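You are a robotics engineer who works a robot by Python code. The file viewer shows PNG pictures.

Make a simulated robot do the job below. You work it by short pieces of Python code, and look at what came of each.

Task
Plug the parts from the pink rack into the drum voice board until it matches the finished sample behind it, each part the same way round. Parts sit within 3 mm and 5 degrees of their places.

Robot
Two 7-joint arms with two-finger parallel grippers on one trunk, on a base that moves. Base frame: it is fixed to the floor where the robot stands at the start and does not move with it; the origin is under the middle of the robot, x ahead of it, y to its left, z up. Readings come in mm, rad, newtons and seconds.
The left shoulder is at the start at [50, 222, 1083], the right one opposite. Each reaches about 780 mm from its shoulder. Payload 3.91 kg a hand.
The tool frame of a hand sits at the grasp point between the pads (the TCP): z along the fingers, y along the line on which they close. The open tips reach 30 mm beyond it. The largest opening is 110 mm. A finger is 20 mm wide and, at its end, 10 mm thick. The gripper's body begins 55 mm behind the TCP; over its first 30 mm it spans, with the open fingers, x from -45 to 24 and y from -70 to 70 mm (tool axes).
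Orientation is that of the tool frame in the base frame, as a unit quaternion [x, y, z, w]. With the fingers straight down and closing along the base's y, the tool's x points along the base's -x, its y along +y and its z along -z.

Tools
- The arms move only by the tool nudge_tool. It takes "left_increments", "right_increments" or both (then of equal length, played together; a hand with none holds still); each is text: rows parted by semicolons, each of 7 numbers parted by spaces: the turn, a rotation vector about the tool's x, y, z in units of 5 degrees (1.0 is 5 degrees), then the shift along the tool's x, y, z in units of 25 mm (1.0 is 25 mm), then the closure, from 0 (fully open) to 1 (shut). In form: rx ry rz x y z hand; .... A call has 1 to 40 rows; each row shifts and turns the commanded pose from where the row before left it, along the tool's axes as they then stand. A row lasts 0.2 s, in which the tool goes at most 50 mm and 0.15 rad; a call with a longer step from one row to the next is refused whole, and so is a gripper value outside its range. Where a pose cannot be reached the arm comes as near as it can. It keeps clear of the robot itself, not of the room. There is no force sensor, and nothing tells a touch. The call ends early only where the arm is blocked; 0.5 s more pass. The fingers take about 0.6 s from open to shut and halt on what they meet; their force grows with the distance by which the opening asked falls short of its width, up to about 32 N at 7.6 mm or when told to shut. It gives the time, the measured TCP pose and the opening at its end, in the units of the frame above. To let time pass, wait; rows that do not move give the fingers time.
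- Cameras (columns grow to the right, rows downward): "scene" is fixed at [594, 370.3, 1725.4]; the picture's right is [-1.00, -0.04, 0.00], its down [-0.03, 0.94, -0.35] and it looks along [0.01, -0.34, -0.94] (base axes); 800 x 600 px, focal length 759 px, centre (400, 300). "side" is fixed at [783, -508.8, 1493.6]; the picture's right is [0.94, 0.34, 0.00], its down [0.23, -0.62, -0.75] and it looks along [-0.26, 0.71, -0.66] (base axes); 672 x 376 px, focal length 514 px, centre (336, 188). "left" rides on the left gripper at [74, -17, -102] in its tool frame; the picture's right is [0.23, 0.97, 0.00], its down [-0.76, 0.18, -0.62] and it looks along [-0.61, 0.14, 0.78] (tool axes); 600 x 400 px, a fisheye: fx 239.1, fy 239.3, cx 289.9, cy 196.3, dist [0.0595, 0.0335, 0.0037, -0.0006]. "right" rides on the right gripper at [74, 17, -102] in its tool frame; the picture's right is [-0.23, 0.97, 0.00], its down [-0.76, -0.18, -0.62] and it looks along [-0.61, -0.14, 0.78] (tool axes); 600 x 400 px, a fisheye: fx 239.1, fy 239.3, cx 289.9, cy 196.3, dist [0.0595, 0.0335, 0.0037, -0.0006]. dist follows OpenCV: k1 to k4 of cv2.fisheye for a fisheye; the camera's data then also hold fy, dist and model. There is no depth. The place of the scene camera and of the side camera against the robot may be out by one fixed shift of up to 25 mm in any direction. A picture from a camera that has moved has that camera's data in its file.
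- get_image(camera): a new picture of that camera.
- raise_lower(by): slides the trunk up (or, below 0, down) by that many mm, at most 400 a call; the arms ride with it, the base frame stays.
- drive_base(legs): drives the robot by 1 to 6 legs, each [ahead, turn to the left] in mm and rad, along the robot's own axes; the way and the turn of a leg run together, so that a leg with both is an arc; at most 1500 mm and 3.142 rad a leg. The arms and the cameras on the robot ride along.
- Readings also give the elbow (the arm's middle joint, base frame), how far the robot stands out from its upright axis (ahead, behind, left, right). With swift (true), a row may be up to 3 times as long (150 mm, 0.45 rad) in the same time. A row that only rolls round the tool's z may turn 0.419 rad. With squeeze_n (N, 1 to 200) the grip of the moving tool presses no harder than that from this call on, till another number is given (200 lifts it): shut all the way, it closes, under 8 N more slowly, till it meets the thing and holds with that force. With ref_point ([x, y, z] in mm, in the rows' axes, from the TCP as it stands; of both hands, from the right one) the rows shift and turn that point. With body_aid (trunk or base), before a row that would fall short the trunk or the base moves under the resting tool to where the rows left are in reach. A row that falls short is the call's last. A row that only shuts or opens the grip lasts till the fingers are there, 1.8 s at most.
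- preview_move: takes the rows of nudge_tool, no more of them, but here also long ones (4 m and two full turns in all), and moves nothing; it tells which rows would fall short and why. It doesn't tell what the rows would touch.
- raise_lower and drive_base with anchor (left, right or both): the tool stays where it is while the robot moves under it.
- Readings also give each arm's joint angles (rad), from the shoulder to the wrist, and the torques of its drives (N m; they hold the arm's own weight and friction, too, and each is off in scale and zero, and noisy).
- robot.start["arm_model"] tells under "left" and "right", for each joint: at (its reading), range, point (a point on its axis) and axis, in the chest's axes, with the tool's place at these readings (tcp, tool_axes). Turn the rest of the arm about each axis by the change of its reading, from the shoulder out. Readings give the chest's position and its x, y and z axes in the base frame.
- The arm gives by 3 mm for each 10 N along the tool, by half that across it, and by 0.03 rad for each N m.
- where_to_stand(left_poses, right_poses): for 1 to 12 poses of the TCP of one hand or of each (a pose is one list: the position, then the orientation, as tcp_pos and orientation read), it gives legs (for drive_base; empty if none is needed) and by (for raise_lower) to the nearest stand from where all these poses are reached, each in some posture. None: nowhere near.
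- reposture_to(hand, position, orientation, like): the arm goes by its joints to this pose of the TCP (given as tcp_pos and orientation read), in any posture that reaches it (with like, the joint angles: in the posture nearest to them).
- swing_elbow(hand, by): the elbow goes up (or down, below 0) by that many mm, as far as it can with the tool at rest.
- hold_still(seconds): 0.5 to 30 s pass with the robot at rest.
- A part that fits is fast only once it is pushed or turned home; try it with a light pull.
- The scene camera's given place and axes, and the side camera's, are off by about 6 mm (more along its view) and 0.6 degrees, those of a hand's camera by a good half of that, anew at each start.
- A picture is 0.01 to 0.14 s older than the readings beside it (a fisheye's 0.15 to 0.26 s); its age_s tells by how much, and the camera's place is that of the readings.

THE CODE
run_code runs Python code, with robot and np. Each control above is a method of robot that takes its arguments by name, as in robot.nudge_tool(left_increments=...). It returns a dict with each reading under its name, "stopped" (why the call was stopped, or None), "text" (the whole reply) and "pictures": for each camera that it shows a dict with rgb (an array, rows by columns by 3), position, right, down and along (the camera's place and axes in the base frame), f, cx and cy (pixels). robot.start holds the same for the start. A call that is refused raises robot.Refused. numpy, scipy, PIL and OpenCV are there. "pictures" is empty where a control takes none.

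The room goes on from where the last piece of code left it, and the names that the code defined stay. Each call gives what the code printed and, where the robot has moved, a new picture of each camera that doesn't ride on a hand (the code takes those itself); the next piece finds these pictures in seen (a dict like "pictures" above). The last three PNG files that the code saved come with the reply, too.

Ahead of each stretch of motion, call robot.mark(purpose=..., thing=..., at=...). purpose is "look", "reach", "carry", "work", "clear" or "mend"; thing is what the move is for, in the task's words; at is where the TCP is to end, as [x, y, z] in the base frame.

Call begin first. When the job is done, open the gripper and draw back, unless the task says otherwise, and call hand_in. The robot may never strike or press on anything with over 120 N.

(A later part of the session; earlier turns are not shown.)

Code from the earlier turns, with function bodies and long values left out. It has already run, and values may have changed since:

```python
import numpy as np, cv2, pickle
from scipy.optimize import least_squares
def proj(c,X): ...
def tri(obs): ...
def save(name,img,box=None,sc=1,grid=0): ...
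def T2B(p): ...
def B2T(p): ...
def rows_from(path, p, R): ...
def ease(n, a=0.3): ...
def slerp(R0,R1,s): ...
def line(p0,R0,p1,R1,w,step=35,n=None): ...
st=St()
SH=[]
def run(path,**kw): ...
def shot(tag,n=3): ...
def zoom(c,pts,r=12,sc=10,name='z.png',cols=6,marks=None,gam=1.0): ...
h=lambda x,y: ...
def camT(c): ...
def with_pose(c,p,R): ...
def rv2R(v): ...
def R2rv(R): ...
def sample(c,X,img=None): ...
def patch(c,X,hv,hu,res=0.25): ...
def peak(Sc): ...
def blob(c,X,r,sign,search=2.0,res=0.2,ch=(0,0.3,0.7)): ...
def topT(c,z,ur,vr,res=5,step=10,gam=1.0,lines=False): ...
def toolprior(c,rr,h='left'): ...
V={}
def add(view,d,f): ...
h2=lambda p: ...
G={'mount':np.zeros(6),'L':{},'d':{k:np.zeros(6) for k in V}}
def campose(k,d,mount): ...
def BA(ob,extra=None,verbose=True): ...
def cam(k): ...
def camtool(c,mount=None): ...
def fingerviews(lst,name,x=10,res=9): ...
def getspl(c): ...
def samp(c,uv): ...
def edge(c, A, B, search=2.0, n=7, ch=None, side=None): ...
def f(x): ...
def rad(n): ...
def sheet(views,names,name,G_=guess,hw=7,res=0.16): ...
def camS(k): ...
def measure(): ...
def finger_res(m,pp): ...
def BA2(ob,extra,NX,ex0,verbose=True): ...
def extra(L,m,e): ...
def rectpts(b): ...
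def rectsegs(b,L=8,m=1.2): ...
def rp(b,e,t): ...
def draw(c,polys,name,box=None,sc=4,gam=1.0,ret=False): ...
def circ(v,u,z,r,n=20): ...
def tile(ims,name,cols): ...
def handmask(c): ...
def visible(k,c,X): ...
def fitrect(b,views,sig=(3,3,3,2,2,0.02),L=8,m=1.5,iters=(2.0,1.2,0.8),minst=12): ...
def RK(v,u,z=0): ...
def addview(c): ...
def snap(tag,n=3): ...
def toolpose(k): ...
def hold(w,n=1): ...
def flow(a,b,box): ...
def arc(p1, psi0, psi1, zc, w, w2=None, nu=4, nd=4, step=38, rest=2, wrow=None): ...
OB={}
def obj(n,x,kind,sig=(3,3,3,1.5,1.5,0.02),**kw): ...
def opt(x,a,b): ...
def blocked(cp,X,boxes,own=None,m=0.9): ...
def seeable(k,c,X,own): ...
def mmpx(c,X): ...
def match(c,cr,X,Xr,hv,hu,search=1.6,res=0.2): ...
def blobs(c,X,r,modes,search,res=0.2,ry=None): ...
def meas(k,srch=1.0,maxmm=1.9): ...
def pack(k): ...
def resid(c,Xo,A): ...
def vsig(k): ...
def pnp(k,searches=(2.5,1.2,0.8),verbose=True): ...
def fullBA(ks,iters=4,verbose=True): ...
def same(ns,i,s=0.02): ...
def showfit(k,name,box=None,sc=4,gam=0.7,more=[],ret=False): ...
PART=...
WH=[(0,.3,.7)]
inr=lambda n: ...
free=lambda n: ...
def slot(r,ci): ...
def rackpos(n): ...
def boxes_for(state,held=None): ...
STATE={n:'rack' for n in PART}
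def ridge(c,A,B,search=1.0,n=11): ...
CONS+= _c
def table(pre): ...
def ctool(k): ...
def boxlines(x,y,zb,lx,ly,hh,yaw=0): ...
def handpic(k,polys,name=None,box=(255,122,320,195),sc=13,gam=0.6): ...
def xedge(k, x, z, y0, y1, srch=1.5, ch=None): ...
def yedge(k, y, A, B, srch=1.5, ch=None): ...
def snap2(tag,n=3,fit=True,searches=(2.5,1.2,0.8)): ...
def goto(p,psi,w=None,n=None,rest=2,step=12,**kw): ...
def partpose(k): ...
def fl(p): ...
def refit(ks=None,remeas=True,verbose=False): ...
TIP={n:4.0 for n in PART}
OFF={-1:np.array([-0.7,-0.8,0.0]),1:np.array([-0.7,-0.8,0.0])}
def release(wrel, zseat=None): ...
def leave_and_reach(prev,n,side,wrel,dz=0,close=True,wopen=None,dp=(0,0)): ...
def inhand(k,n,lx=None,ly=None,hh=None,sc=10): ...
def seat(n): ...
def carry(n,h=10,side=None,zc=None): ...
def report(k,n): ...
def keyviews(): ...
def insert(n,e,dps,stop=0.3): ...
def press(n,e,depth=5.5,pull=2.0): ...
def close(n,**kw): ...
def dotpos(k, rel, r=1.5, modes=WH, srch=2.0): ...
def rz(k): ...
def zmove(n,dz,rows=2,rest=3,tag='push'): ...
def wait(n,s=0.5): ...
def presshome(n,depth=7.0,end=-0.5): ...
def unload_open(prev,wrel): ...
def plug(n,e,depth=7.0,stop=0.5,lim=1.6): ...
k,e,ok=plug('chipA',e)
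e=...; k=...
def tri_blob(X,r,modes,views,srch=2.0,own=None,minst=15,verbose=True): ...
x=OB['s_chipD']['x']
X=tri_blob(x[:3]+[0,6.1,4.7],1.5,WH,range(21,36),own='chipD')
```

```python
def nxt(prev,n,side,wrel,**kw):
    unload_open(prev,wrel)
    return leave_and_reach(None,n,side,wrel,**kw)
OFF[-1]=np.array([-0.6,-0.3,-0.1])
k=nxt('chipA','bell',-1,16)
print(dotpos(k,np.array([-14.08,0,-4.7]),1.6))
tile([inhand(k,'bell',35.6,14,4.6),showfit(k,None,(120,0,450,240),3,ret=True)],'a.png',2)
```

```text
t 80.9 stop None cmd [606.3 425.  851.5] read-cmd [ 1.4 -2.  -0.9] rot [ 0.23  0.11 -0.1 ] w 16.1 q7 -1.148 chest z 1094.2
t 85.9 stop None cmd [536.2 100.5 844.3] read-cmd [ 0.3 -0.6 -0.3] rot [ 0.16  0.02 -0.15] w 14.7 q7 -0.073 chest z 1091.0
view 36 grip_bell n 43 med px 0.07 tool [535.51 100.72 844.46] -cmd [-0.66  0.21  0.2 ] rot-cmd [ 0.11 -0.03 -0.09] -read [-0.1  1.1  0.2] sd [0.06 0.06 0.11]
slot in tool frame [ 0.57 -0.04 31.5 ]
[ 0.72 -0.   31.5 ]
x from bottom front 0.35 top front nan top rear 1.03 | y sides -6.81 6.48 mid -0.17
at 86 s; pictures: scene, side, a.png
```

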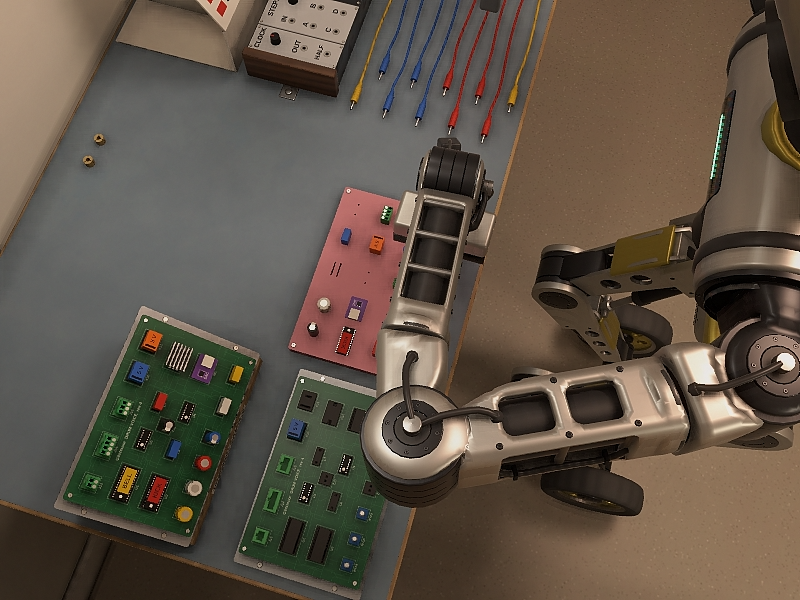

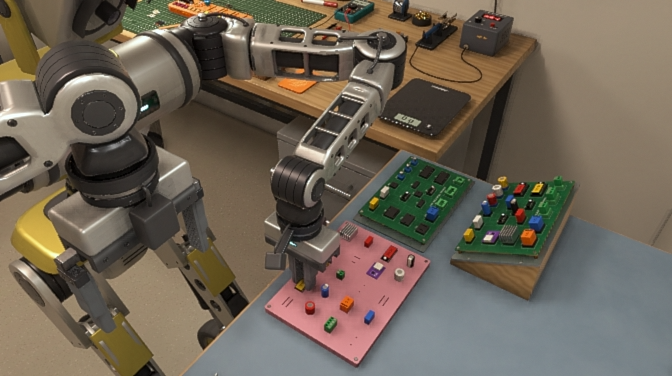

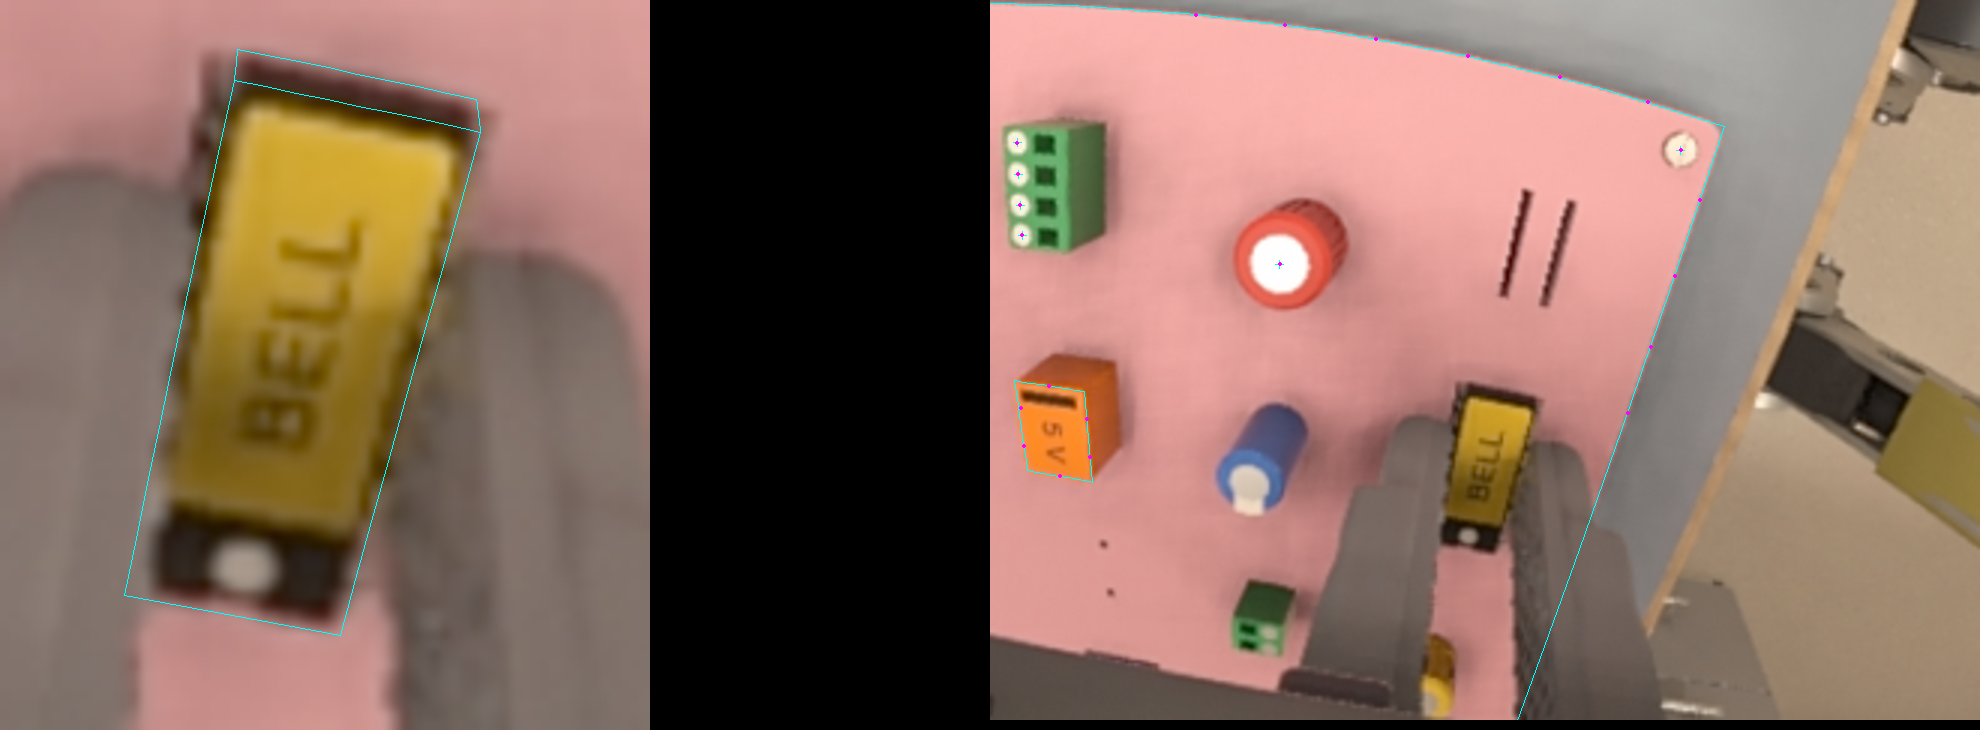

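```python
st.held[0]=0.7; OFF[-1]=np.array([-0.9,-0.8,-0.1])
k=carry('bell',h=9)
refit(keyviews()); e,dps=report(k,'bell'); print(dotpos(k,np.array([-14.08,0,-4.7]),1.6))
tile([inhand(k,'bell',35,14,4.6),showfit(k,None,(120,0,450,240),3,ret=True)],'a.png',2); table(('s_b','s_k','s_t'))
```

```text
t 90.8 stop None cmd [606.1 475.6 859.7] read-cmd [-0.6 -0.4 -0.8] rot [ 0.16  0.02 -0.08] w 14.7 q7 -1.316 chest z 1100.1
view 37 hover_bell n 133 med px 0.16 tool [605.64 474.19 860.08] -cmd [-0.51 -1.41  0.39] rot-cmd [ 0.09 -0.02 -0.11] -read [-0.1 -0.9  0.3] sd [0.06 0.06 0.08]
   part-seat [ 0.4  -0.56  9.49] yaw -0.11 torques [6.92, 0.66, 5.91, -0.32]
   part-seat [ 0.29 -0.63  9.58] yaw -0.11 torques [6.92, 0.66, 5.91, -0.32]
[ 0.69  0.03 31.5 ]
x from bottom front 0.83 top front -0.21 top rear 0.67 | y sides -6.72 6.52 mid -0.10
s_t2 [639.68 484.36 821.48  15.1   14.86] 0.07 [0.21 0.28 0.22] 6
s_t4 [639.65 444.25 821.48  15.11  23.88] 0.07 [0.17 0.27 0.22] 45
s_t3 [639.67 400.63 821.48  15.1   20.04] 0.07 [0.16 0.22 0.22] 143
s_brelay [639.69 358.74 818.92  17.98  22.96] 0.07 [0.15 0.21 0.2 ] 15
s_bell [605.35 474.33 818.91  20.05  37.69] 0.07 [0.19 0.27 0.2 ] 8
s_kick [571.58 474.24 818.91  20.05  37.69] 0.07 [0.18 0.27 0.2 ] 12
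s_ky [535.87 486.34 821.54  12.71  12.32] 0.07 [0.22 0.28 0.24] 8
s_kw [535.89 457.18 821.54  12.71  12.32] 0.07 [0.2  0.25 0.24] 22
s_kr [535.98 428.15 821.54  12.71  12.32] 0.07 [0.19 0.24 0.24] 36
at 91 s; pictures: scene, side, a.png
```

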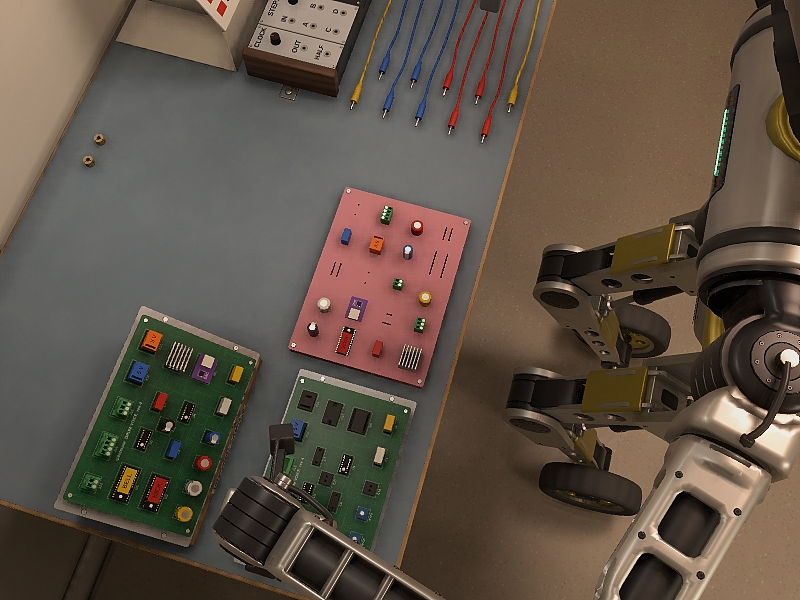

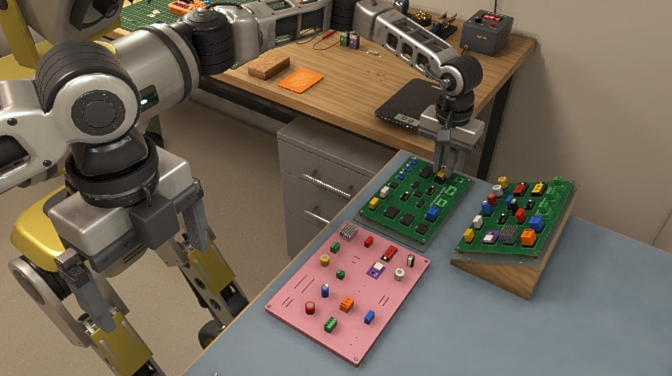

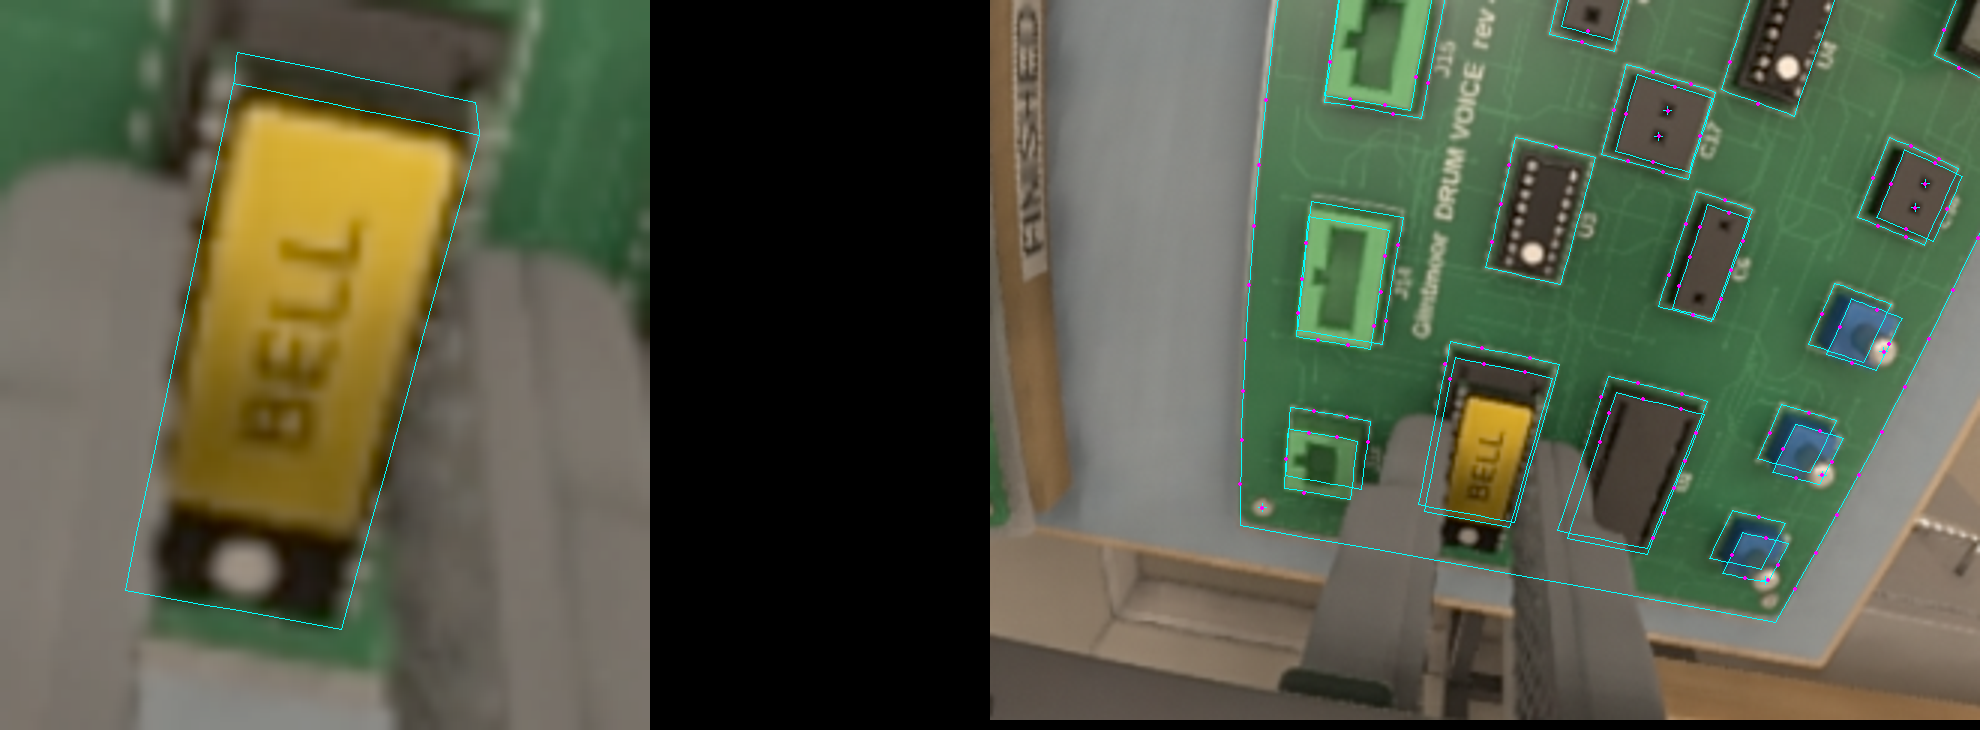

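```python
def rowcons(ns,s=0.1):
    for n in ns[1:]:
        du=OB['s_'+n]['x'][1]-OB['s_'+ns[0]]['x'][1]
        CONS.append(({('s_'+n,0):1,('s_'+ns[0],0):-1,('pcb',5):du},0,s))
rowcons(['orelay','brelay','t3','t4','t2']); rowcons(['sink','fred','chipA','bell']); rowcons(['dac','chipD','fblue','kick']); rowcons(['fyellow','fwhite','cblue','kr','kw','ky'])
refit(keyviews(),False); e,dps=report(k,'bell')
k,e,ok=plug('bell',e,depth=8.5)
if ok: k,e=zmove('bell',1.8,rows=2,rest=3,tag='pull')
print(dotpos(k,np.array([-14.08,0,-4.7]),1.6))
tile([inhand(k,'bell',35,14,4.6)],'a.png',1)
```

```text
part-seat [ 0.14 -0.64  9.56] yaw -0.11 torques [6.92, 0.66, 5.91, -0.32]
t 92.1 stop None cmd [606.  476.2 850.6] read-cmd [-1.1 -0.7 -1.2] rot [ 0.11 -0.23 -0.17] w 14.7 q7 -1.319 chest z 1100.1
view 38 in_bell n 123 med px 0.09 tool [605.51 475.08 850.55] -cmd [-0.49 -1.17 -0.08] rot-cmd [ 0.09 -0.09 -0.06] -read [ 0.5 -0.8  0.3] sd [0.04 0.05 0.06]
   part-seat [0.06 0.09 0.02] yaw -0.08 torques [6.51, 1.13, 5.38, -0.04]
t 93.4 stop None cmd [606.  476.2 842. ] read-cmd [-1.2 -0.7  7.4] rot [ 0.2  -0.3  -0.08] w 14.7 q7 -1.318 chest z 1099.8
view 39 push_bell n 125 med px 0.10 tool [605.61 474.95 850.63] -cmd [-0.4  -1.29  8.6 ] rot-cmd [ 0.23 -0.32  0.  ] -read [ 0.8 -1.1  0.8] sd [0.04 0.05 0.06]
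   part-seat [0.28 0.04 0.1 ] yaw -0.02 torques [2.01, 0.21, 1.69, 0.39]
t 94.5 stop None cmd [606.  476.2 852.4] read-cmd [-1.  -0.6 -3. ] rot [ 0.09 -0.07  0.08] w 14.7 q7 -1.316 chest z 1098.8
view 40 pull_bell n 125 med px 0.10 tool [605.75 475.   850.63] -cmd [-0.25 -1.24 -1.81] rot-cmd [ 0.16 -0.05 -0.03] -read [-0.  -0.5  0.3] sd [0.04 0.05 0.06]
   part-seat [0.27 0.05 0.09] yaw -0.05 torques [7.87, -0.04, 7.4, 0.37]
   readings z - seat -0.54
[ 0.67  0.03 31.5 ]
x from bottom front 0.74 top front -0.21 top rear 0.67 | y sides -6.76 6.50 mid -0.13
at 95 s; pictures: scene, side, a.png
```

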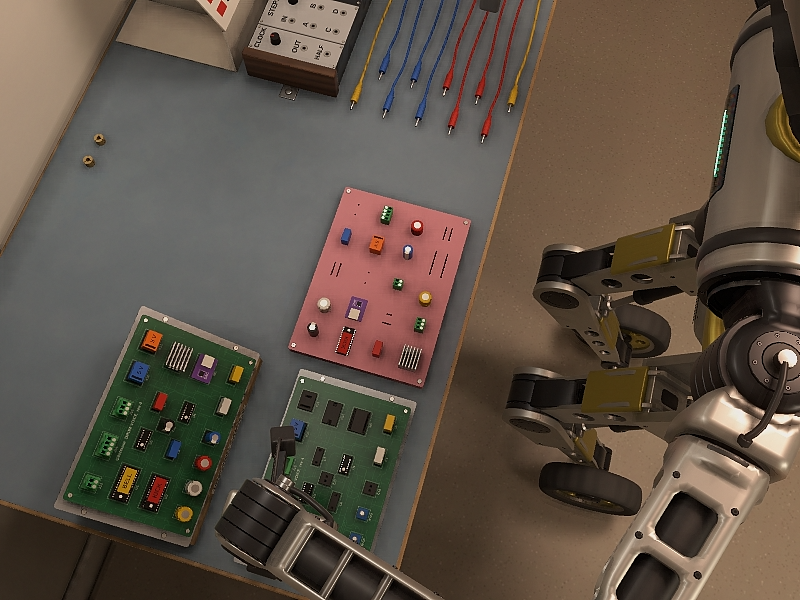

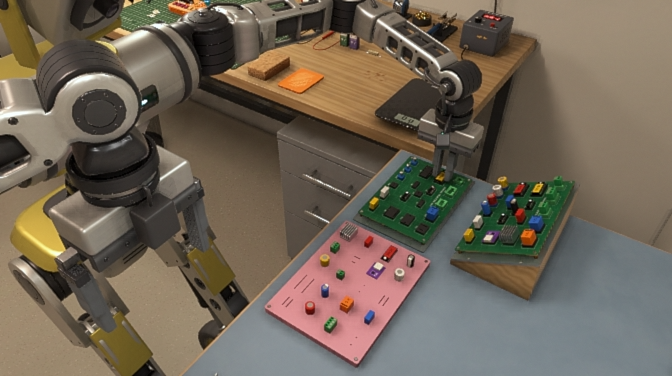

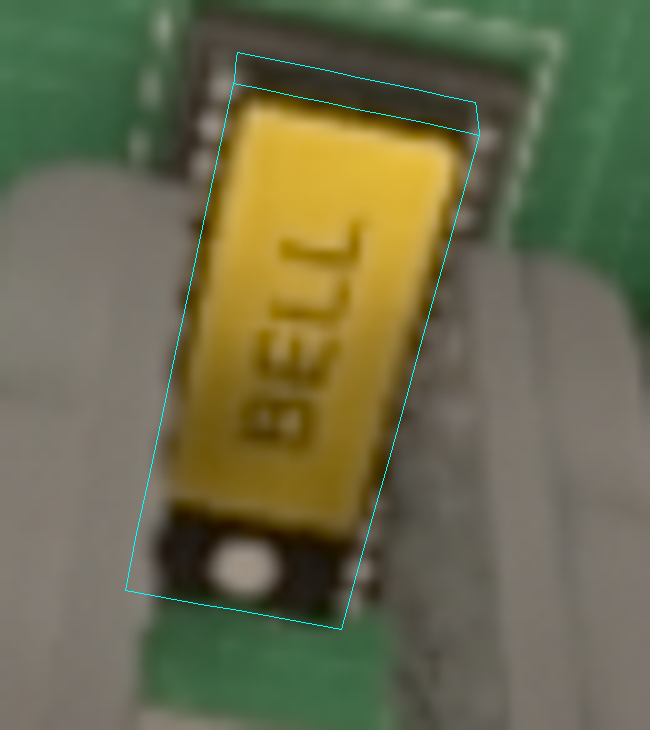

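```python
def fitrect2(b,views,own,sig=(2,2,3,2,2,0.003),L=5,m=1.5,iters=(2.5,1.5,0.9),minst=12,ch=None,skip=()):
    b=np.array(b,float); b0=b.copy()
    for srch in iters:
        E=[]
        for k in views:
            c=camS(k)
            for e,t0,t1 in rectsegs(b,L,m):
                if e in skip: continue
                A,B=rp(b,e,t0),rp(b,e,t1)
                if not seeable(k,c,[A,B],own): continue
                r=edge(c,A,B,srch,ch=ch,side=((A+B)/2-b[:3])*[[1,0,0],[0,1,0]][e%2]*.1)
                if r and r[2]>minst: E.append((c,e,(t0+t1)/2,r[0],r[1],k))
        f=lambda x:np.r_[[(proj(c,rp(x,e,t))[0]-p)@n/0.2 for c,e,t,p,n,k in E],(x-b0)/np.array(sig)]
        s=least_squares(f,b,loss='soft_l1',x_scale=[1,1,1,1,1,.01]); b=s.x
    return b,len(E),np.median(np.abs(s.fun[:-6]))*0.2
p=rackpos('dac'); yw=OB['rack']['x'][5]
can,n_,e_=fitrect2([p[0],p[1]+6.5,p[2]+8,13,13,yw],[1,2,3,4,'scene'],'dac',ch=(-.3,-.8,-.3)); print('can',(can[:3]-p).round(2),can[3:5].round(2),n_,e_)
print('pcb',(OB['p_dac']['x'][:3]-p).round(2),OB['p_dac']['x'][3:5])
ims=[draw(camS(k),[rectpts(can),rectpts(OB['p_dac']['x'])],None,tuple((np.r_[proj(camS(k),p)[0]-[32,35],proj(camS(k),p)[0]+[32,35]]).astype(int)),7,0.7,True) for k in(2,4,1)]
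p=rackpos('sink')
for k in (1,21,22,5):
    ims.append(draw(camS(k),boxlines(p[0],p[1],p[2],24,28,-16),None,tuple((np.r_[proj(camS(k),p)[0]-[32,35],proj(camS(k),p)[0]+[32,35]]).astype(int)),7,0.7,True))
tile(ims[:6],'a.png',3)
x=OB['s_t3']['x']; x4=OB['s_t4']['x']
tile([topT(camS(32),x[2],(x[1]-15,x[1]+15),(x[0]-12,x[0]+12),18,2,0.7),topT(camS(37),x4[2],(x4[1]-15,x4[1]+15),(x4[0]-12,x4[0]+12),18,2,0.7)],'b.png',2); print(x,x4)
```

```text
can [-0.16  8.29  5.3 ] [12.38 13.14] 27 0.0734781967612804
pcb [-0.2  -0.51  1.73] [22.1144 30.5737]
[639.6758 400.6258 821.5088  15.1029  20.0395   0.0013] [639.6508 444.2464 821.5121  15.1096  23.8546   0.0013]
at 95 s; pictures: a.png, b.png
```

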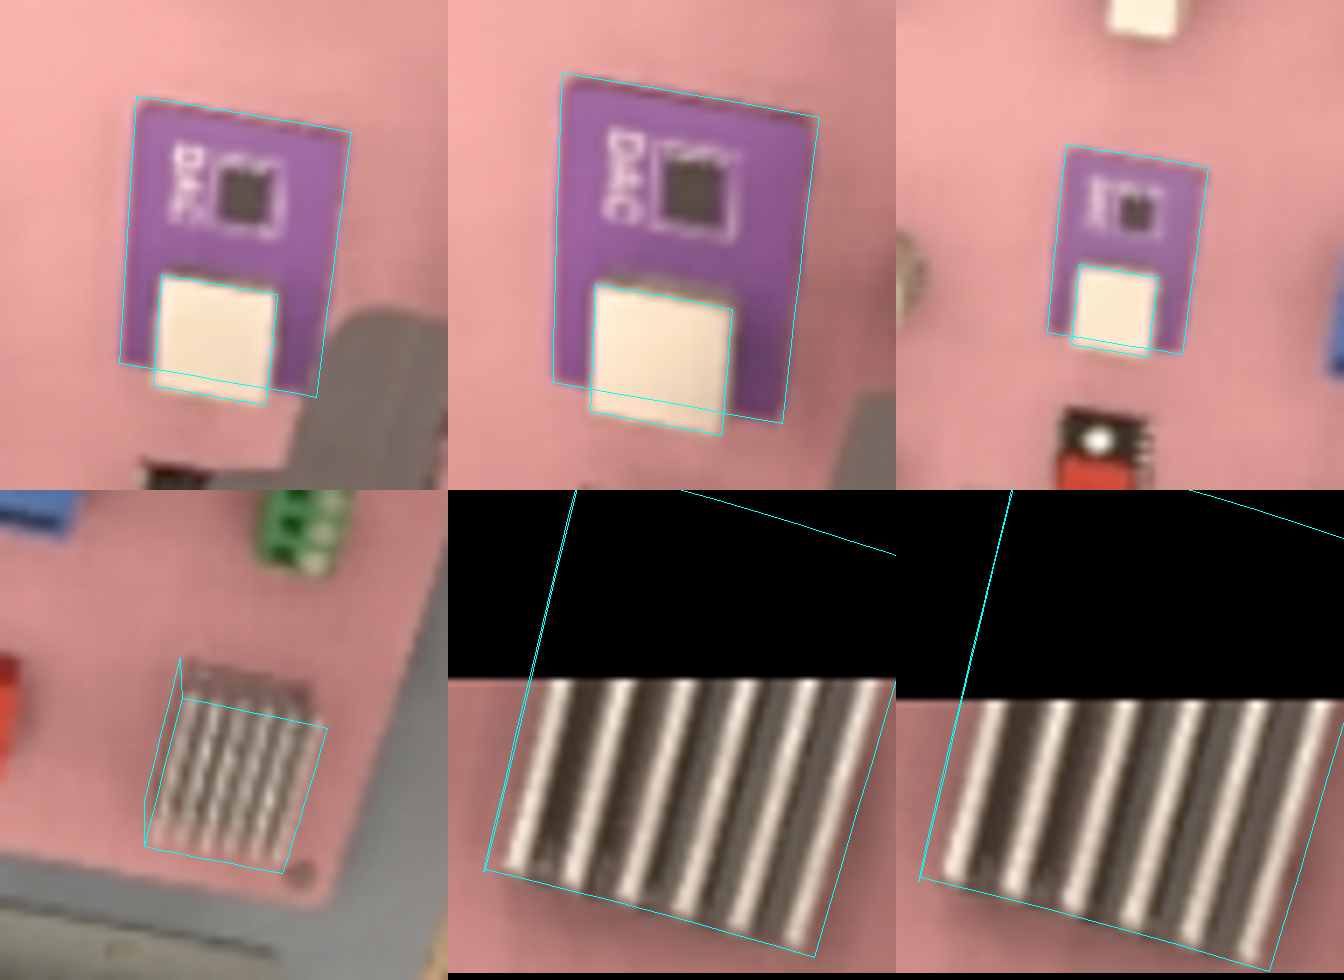

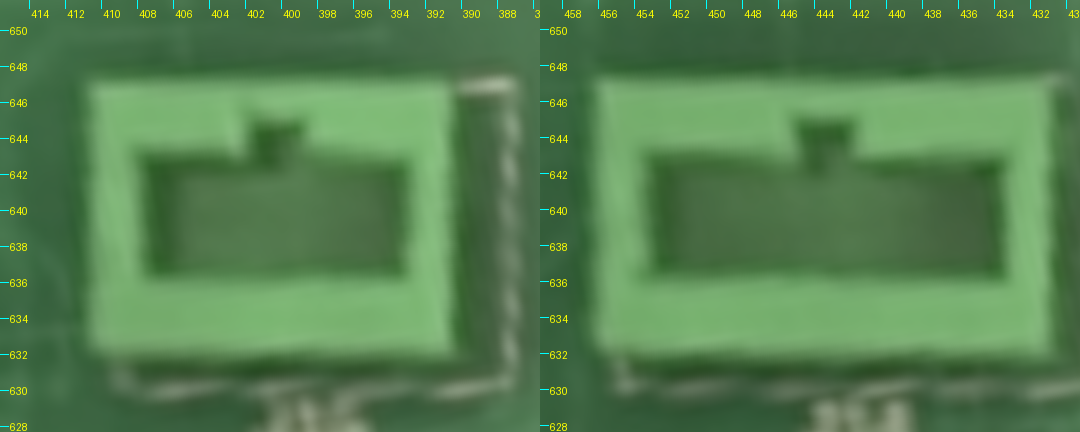

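```python
for n in('s_t4','Ss_t4'): OB[n]['x'][4]=25.1; OB[n]['x0'][4]=25.1
OB['o_t4']['x'][4]=28.1; OB['o_t4']['x0'][4]=28.1
PART['dac']=PART['dac'][:4]+(5.3,1); TIP['dac']=-0.3
OFF[-1]=np.array([-0.6,-0.2,0.1])
k=nxt('bell','dac',-1,23,wopen=31,close=False)
print(st.r['left_joint torques'])
save('a.png',255*(SH[k]['rgb']/255)**0.7,(200,80,380,220),6)
```

```text
t 95.3 stop None cmd [606.  476.2 852.4] read-cmd [-0.6 -1.  -0.2] rot [ 0.09 -0.07  0.08] w 22.7 q7 -1.314 chest z 1098.9
t 99.6 stop None cmd [619.8 190.3 842.5] read-cmd [ 0.6 -0.4  0.5] rot [-0.16 -0.02 -0.15] w 30.8 q7 -0.51 chest z 1105.7
view 41 at_dac n 48 med px 0.06 tool [619.72 189.49 842.71] -cmd [-0.07 -0.82  0.21] rot-cmd [-0.14 -0.07  0.01] -read [ 0.1  0.1 -0.1] sd [0.05 0.06 0.07]
slot in tool frame [-0.69  0.57 29.81]
[9.53, 0.83, 5.64, 0.56, -0.13, -0.06, 0.03]
at 100 s; pictures: scene, side, a.png
```

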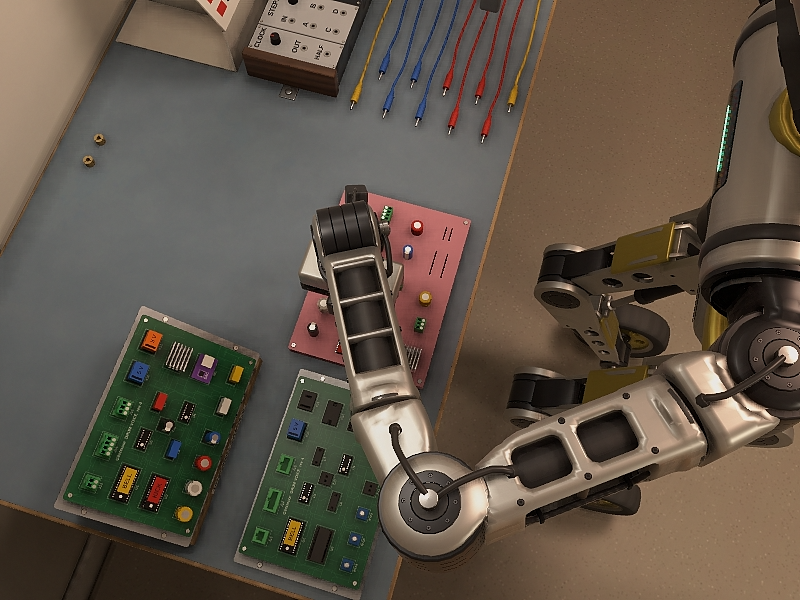

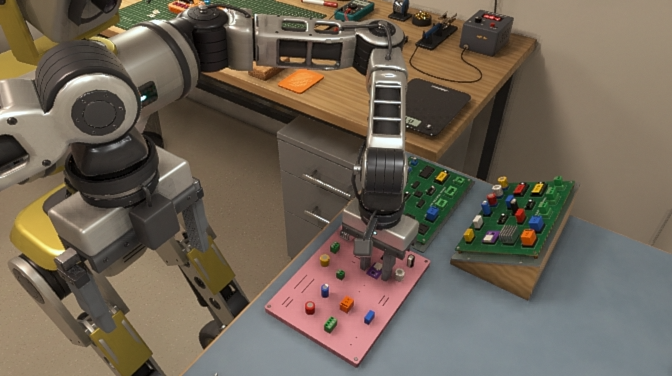

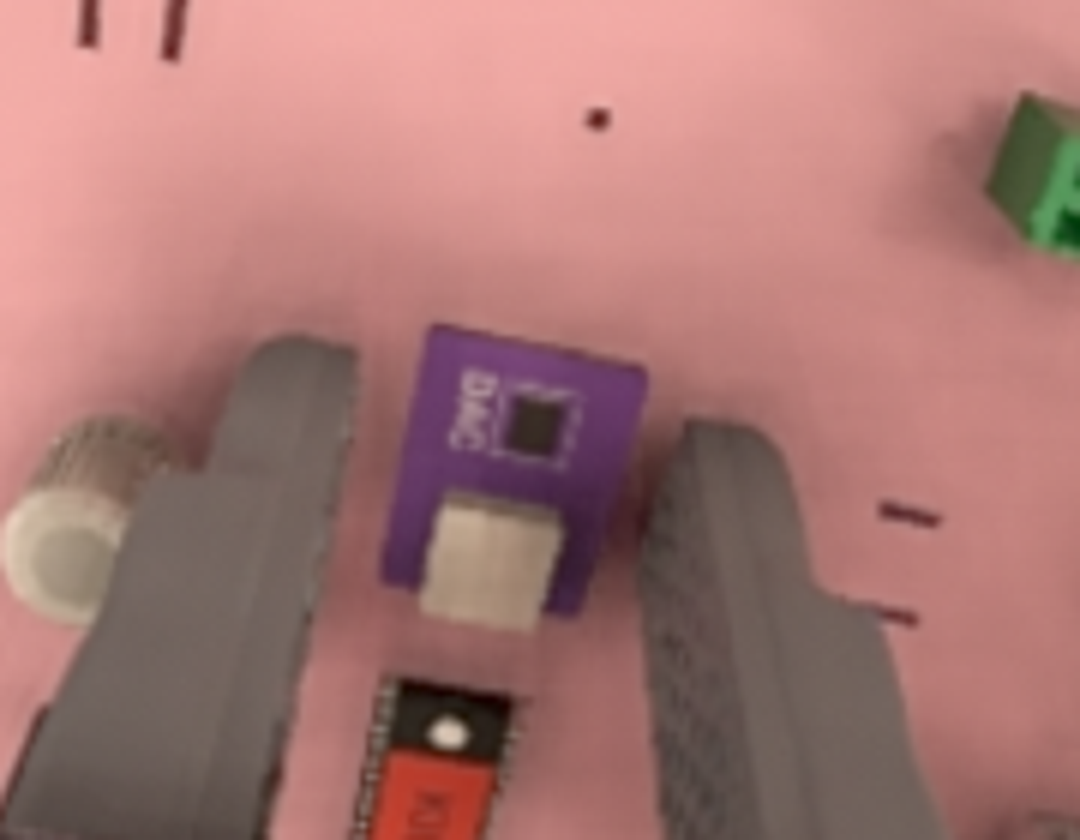

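```python
c=B2T(st.p); p=T2B(c+[-0.6,0,0])
run([(p,st.R,31),(p,st.R,0)]); n='dac'
STATE[n]='hand'; st.held=np.array([0,0,30.]); k=snap2('grip_dac')
p,R=toolpose(k); loc=R.T@(rackpos(n)-p); print(loc.round(2)); st.held=np.array([loc[0],0,loc[2]])
drel=OB['d_dac']['x'][:3]-rackpos('dac'); print(drel)
def dacpos(k): return dotpos(k,np.array([-drel[1],-drel[0],-drel[2]]),2.5,[(-.5,0,-.5)])
print(dacpos(k))
tile([inhand(k,'dac',30,22,1.6)],'a.png',1)
```

```text
t 100.3 stop None cmd [619.2 190.3 842.5] read-cmd [-0.  -1.6 -0.5] rot [-0.16 -0.02 -0.15] w 20.6 q7 -0.506 chest z 1105.7
view 42 grip_dac n 37 med px 0.05 tool [618.69 189.09 842.74] -cmd [-0.5  -1.22  0.24] rot-cmd [-0.19 -0.08 -0.05] -read [ 0.   0.  -0.3] sd [0.05 0.06 0.06]
[-1.12 -0.46 29.84]
[-0.9615 -7.3907  1.4355]
[-0.73  0.44 29.84]
x from bottom front -1.13 top front -0.46 top rear -1.03 | y sides -10.55 10.38 mid -0.08
at 100 s; pictures: scene, side, a.png
```

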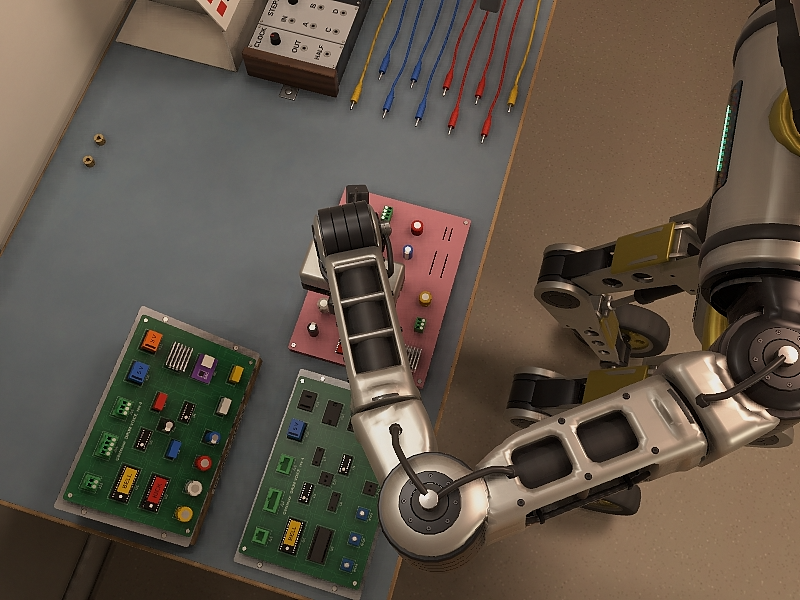

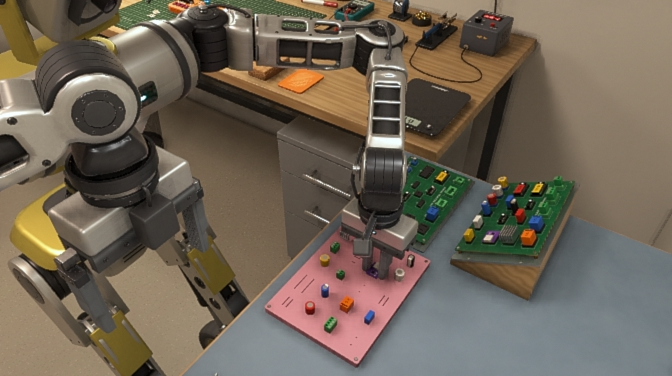

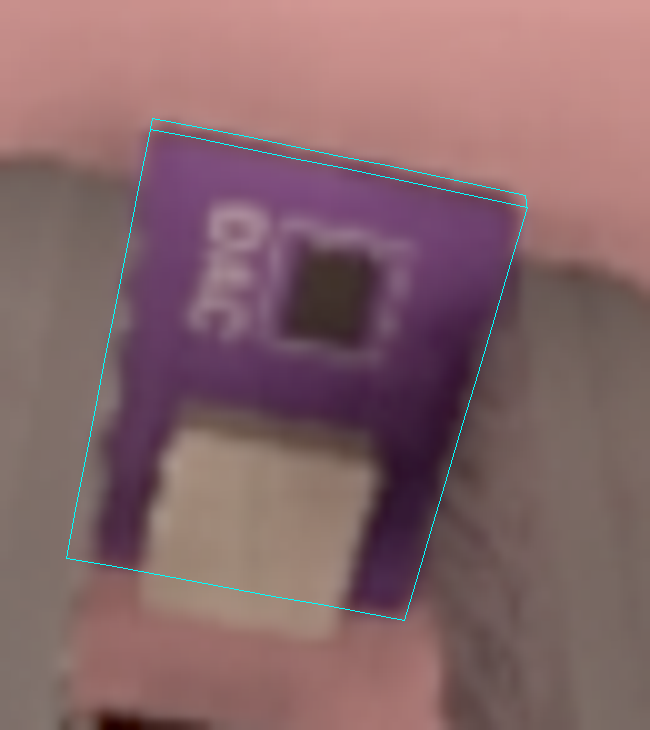

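```python
st.held[0]=-1.05; OFF[1]=np.array([-0.7,-0.8,0.0])
_run=run
def run(path,**kw):
    if len(path)>25:
        t=robot.preview_move(left_increments=rows_from(path,st.p,st.R))['text']
        if 'every row is in reach' not in t: raise RuntimeError(t)
    return _run(path,**kw)
k=carry('dac',h=10)
print(dacpos(k))
tile([inhand(k,'dac',30,22,1.6),showfit(k,None,(120,0,450,240),3,ret=True)],'a.png',2)
```

```text
t 107.2 stop None cmd [572.6 328.5 858.9] read-cmd [-0.2 -0.9  0.4] rot [ 0.11 -0.23  0.06] w 20.6 q7 2.351 chest z 1105.7
view 43 hover_dac n 113 med px 0.07 tool [571.28 326.98 859.21] -cmd [-1.31 -1.52  0.34] rot-cmd [ 0.05 -0.15  0.08] -read [-0.5 -1.2  0.2] sd [0.06 0.05 0.07]
   part-seat [-0.53 -0.69 10.34] yaw 0.08 torques [6.86, 1.42, 5.75, 0.32]
[-1.31  0.62 29.84]
x from bottom front -1.04 top front -0.36 top rear -0.18 | y sides -10.47 10.58 mid 0.05
at 107 s; pictures: scene, side, a.png
```

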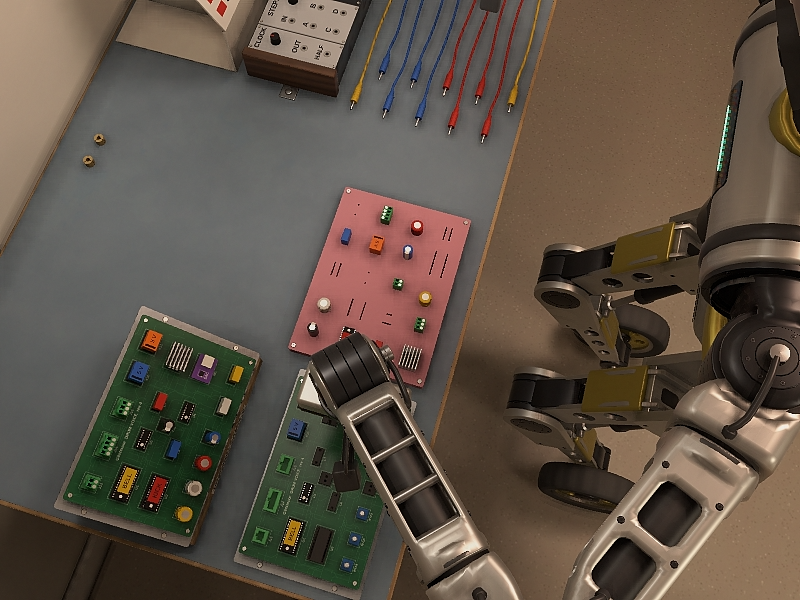

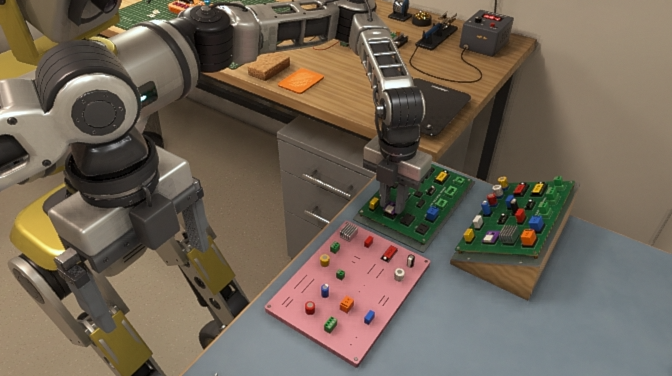

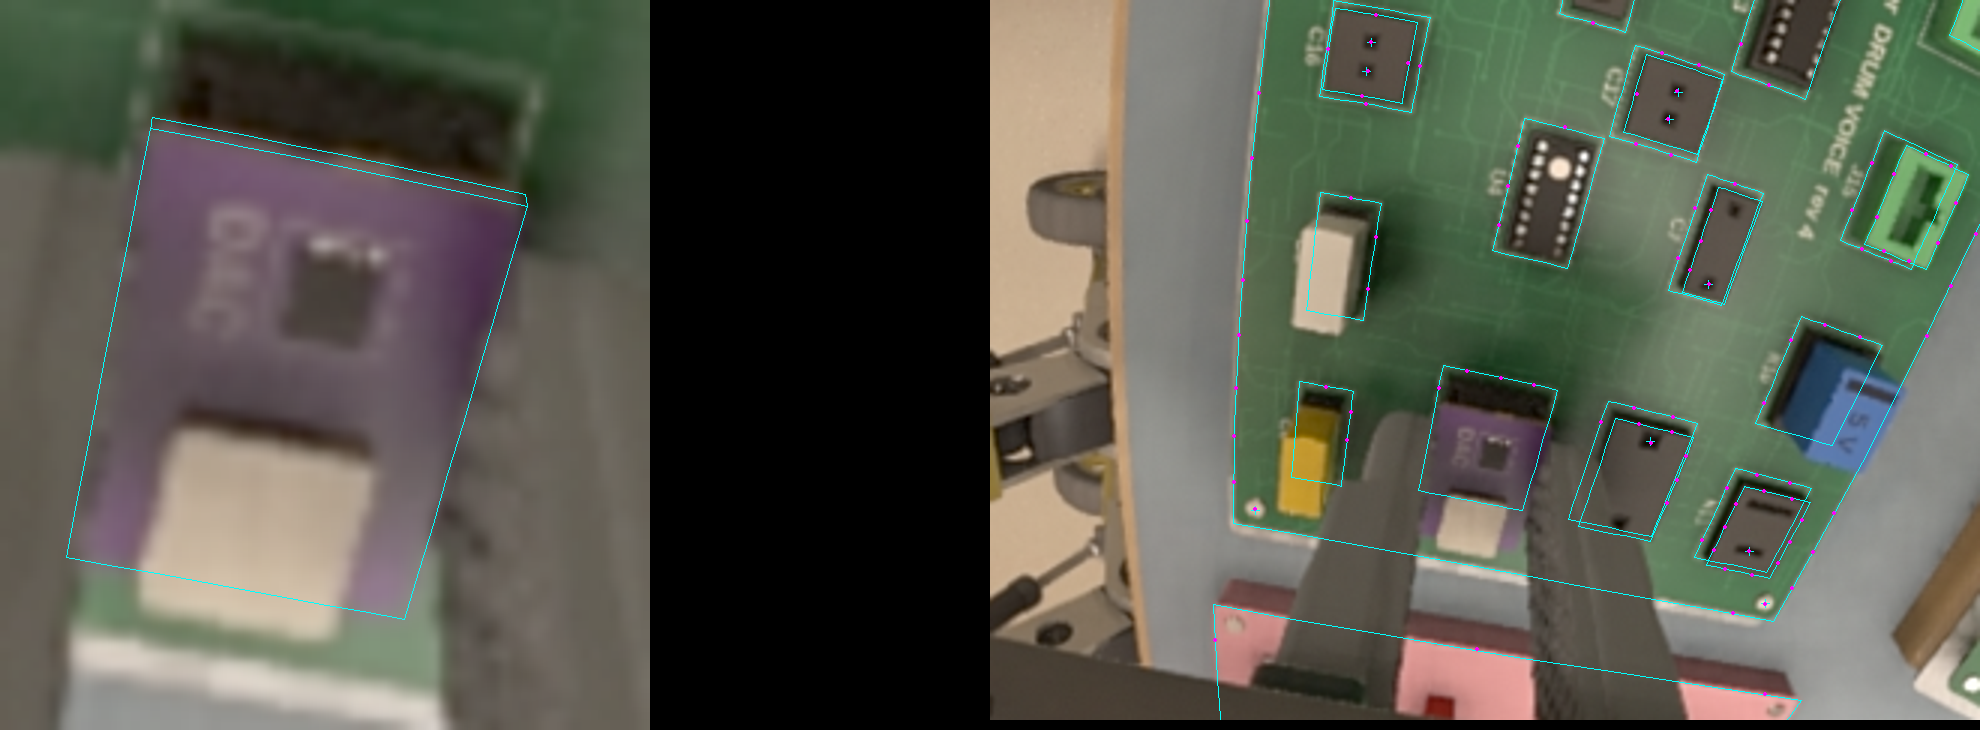

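```python
refit(keyviews(),verbose=False); print(G['mount'])
for j in (41,42,43):
    zt=29.84-5.3
    a=yedge(j,-6.2,(-5,zt),(-14,zt),ch=(1,1,1)); b=yedge(j,6.2,(-5,zt),(-14,zt),ch=(-1,-1,-1))
    xf=xedge(j,-2.8,zt,-4,4,ch=(-1,-1,-1)); xr=xedge(j,-15.9,zt,-4,4)
    print(j,'can y',a,b,(a+b)/2,'can x',(xf+xr)/2+8.3,'pcb sides',yedge(j,-11,(13,28.4),(11,28.4)),yedge(j,11,(13,28.4),(11,28.4)))
e,dps=report(43,'dac')
```

```text
[-4.0491  4.5031  2.8198 -1.81    0.4896  2.5912]
41 can y -5.731800202081759 6.644935432544619 0.45656761523142997 can x -0.8775218182658726 pcb sides -10.365241007807214 11.556914767324729
42 can y -6.398547545980344 6.1619463891742585 -0.11830057840304287 can x -1.4497184030283172 pcb sides -11.032559184331332 10.924722860439154
43 can y -6.291820120435697 6.090392784808134 -0.10071366781378188 can x -1.4293041084614337 pcb sides -10.853435987155315 10.973660231410502
   part-seat [-0.53 -0.52 10.4 ] yaw 0.08 torques [6.86, 1.42, 5.75, 0.32]
at 107 s; pictures: none, as the robot has not moved
```

```python
st.held[:2]=[-1.15,0.0]; e,dps=report(43,'dac')
k,e,ok=plug('dac',e,depth=8)
if ok: k,e=zmove('dac',1.5,rows=2,rest=3,tag='pull')
print(flow(SH[43]['rgb'],SH[k]['rgb'],(268,160,296,188)))
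tile([inhand(k,'dac',30,22,1.6)],'a.png',1)
```

```text
part-seat [-0.53 -0.62 10.4 ] yaw 0.08 torques [6.86, 1.42, 5.75, 0.32]
t 108.7 stop None cmd [573.1 329.1 849. ] read-cmd [-1.  -1.  -0.9] rot [ 0.09 -0.07  0.06] w 20.6 q7 2.346 chest z 1105.7
view 44 in_dac n 112 med px 0.07 tool [572.22 327.89 849.97] -cmd [-0.9  -1.22  1.  ] rot-cmd [0.03 0.   0.09] -read [-0.  -0.5  1.6] sd [0.05 0.04 0.07]
   part-seat [ 0.3  -0.07  1.11] yaw 0.09 torques [6.99, 1.14, 5.91, 0.06]
t 110.0 stop None cmd [573.1 329.1 840.9] read-cmd [-1.1 -1.   6.8] rot [ 0.11 -0.23  0.06] w 20.6 q7 2.344 chest z 1105.8
view 45 push_dac n 113 med px 0.08 tool [572.16 327.87 848.74] -cmd [-0.96 -1.24  7.88] rot-cmd [ 0.06 -0.12  0.05] -read [-0.  -0.5  0.8] sd [0.05 0.04 0.07]
   part-seat [ 0.29 -0.08 -0.12] yaw 0.05 torques [3.28, 0.82, 2.3, -0.35]
t 111.1 stop None cmd [573.1 329.1 850.2] read-cmd [-1.   0.1 -1.5] rot [ 0.11 -0.23  0.06] w 20.6 q7 2.347 chest z 1106.1
view 46 pull_dac n 111 med px 0.06 tool [572.12 327.86 849.76] -cmd [-1.   -1.25 -0.48] rot-cmd [ 0.06 -0.14  0.06] -read [-0.3 -1.   0.3] sd [0.05 0.04 0.07]
   part-seat [ 0.27 -0.09  0.9 ] yaw 0.06 torques [6.77, 1.71, 5.76, 0.35]
   readings z - seat 0.74
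[ 0.07 -0.03]
x from bottom front -1.51 top front -0.83 top rear -0.44 | y sides -10.77 11.30 mid 0.27
at 111 s; pictures: scene, side, a.png
```

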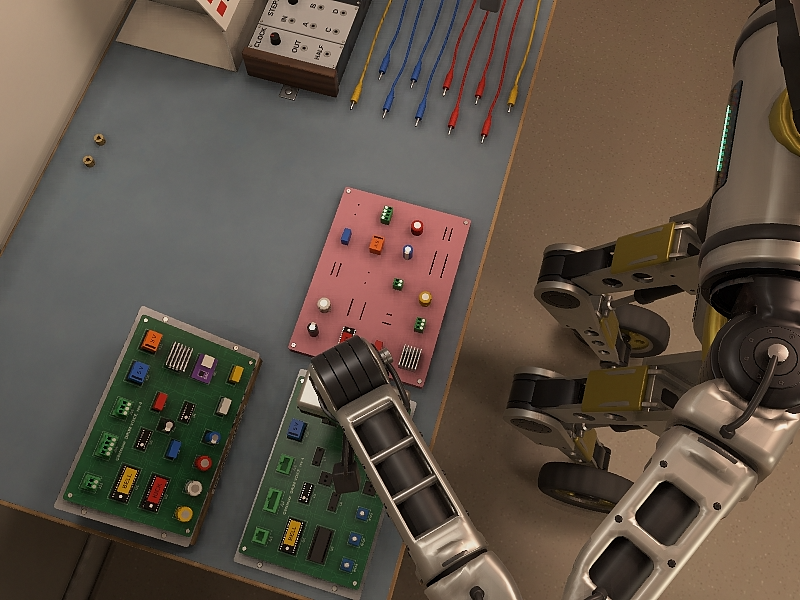

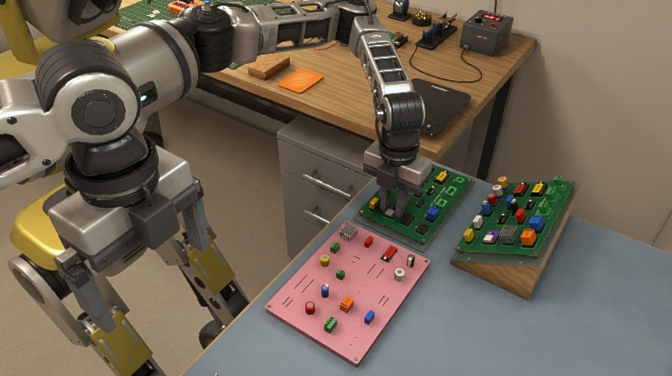

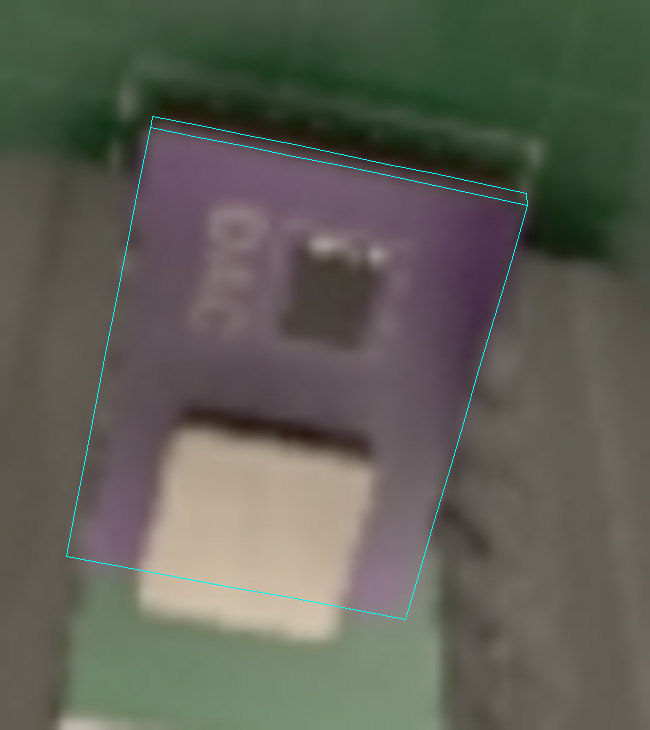

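```python
c=B2T(st.p); zs=st.zs
robot.mark(purpose='mend',thing='DAC module',at=fl([c[0]-1,c[1]-1.2,zs+1.7]))
P_=lambda z,w:(T2B([c[0],c[1],z]),st.R,w)
run([P_(zs-0.3,0),P_(zs-0.3,27),P_(zs+3,27),P_(zs+5,27),P_(zs+5,14.5),P_(zs+2,14.5),P_(zs-2,14.5),P_(zs-6,14.5)]+[P_(zs-8,14.5)]*4)
hd=st.held; st.held=None; STATE['dac']='board'
k=snap2('push_top_dac'); V[k]['vs']=np.array([1,1,1,2,2,2.]); print('tips over socket top',toolpose(k)[0][2]-30-OB['s_dac']['x'][2],st.r['left_joint torques'])
save('a.png',255*(SH[k]['rgb']/255)**0.6,(230,100,350,210),9)
```

```text
t 114.0 stop None cmd [573.1 329.1 840.7] read-cmd [-0.8  0.2  8.3] rot [ 0.13 -0.39  0.06] w 14.9 q7 2.346 chest z 1106.4
view 47 push_top_dac n 114 med px 0.08 tool [572.24 328.05 850.2 ] -cmd [-0.88 -1.06  9.46] rot-cmd [ 0.13 -0.43  0.08] -read [ 0.1 -1.5  1. ] sd [0.05 0.04 0.07]
tips over socket top 1.2793678772734438 [1.72, 0.47, 1.04, -0.1, -0.24, -0.62, 0.01]
at 114 s; pictures: scene, side, a.png
```

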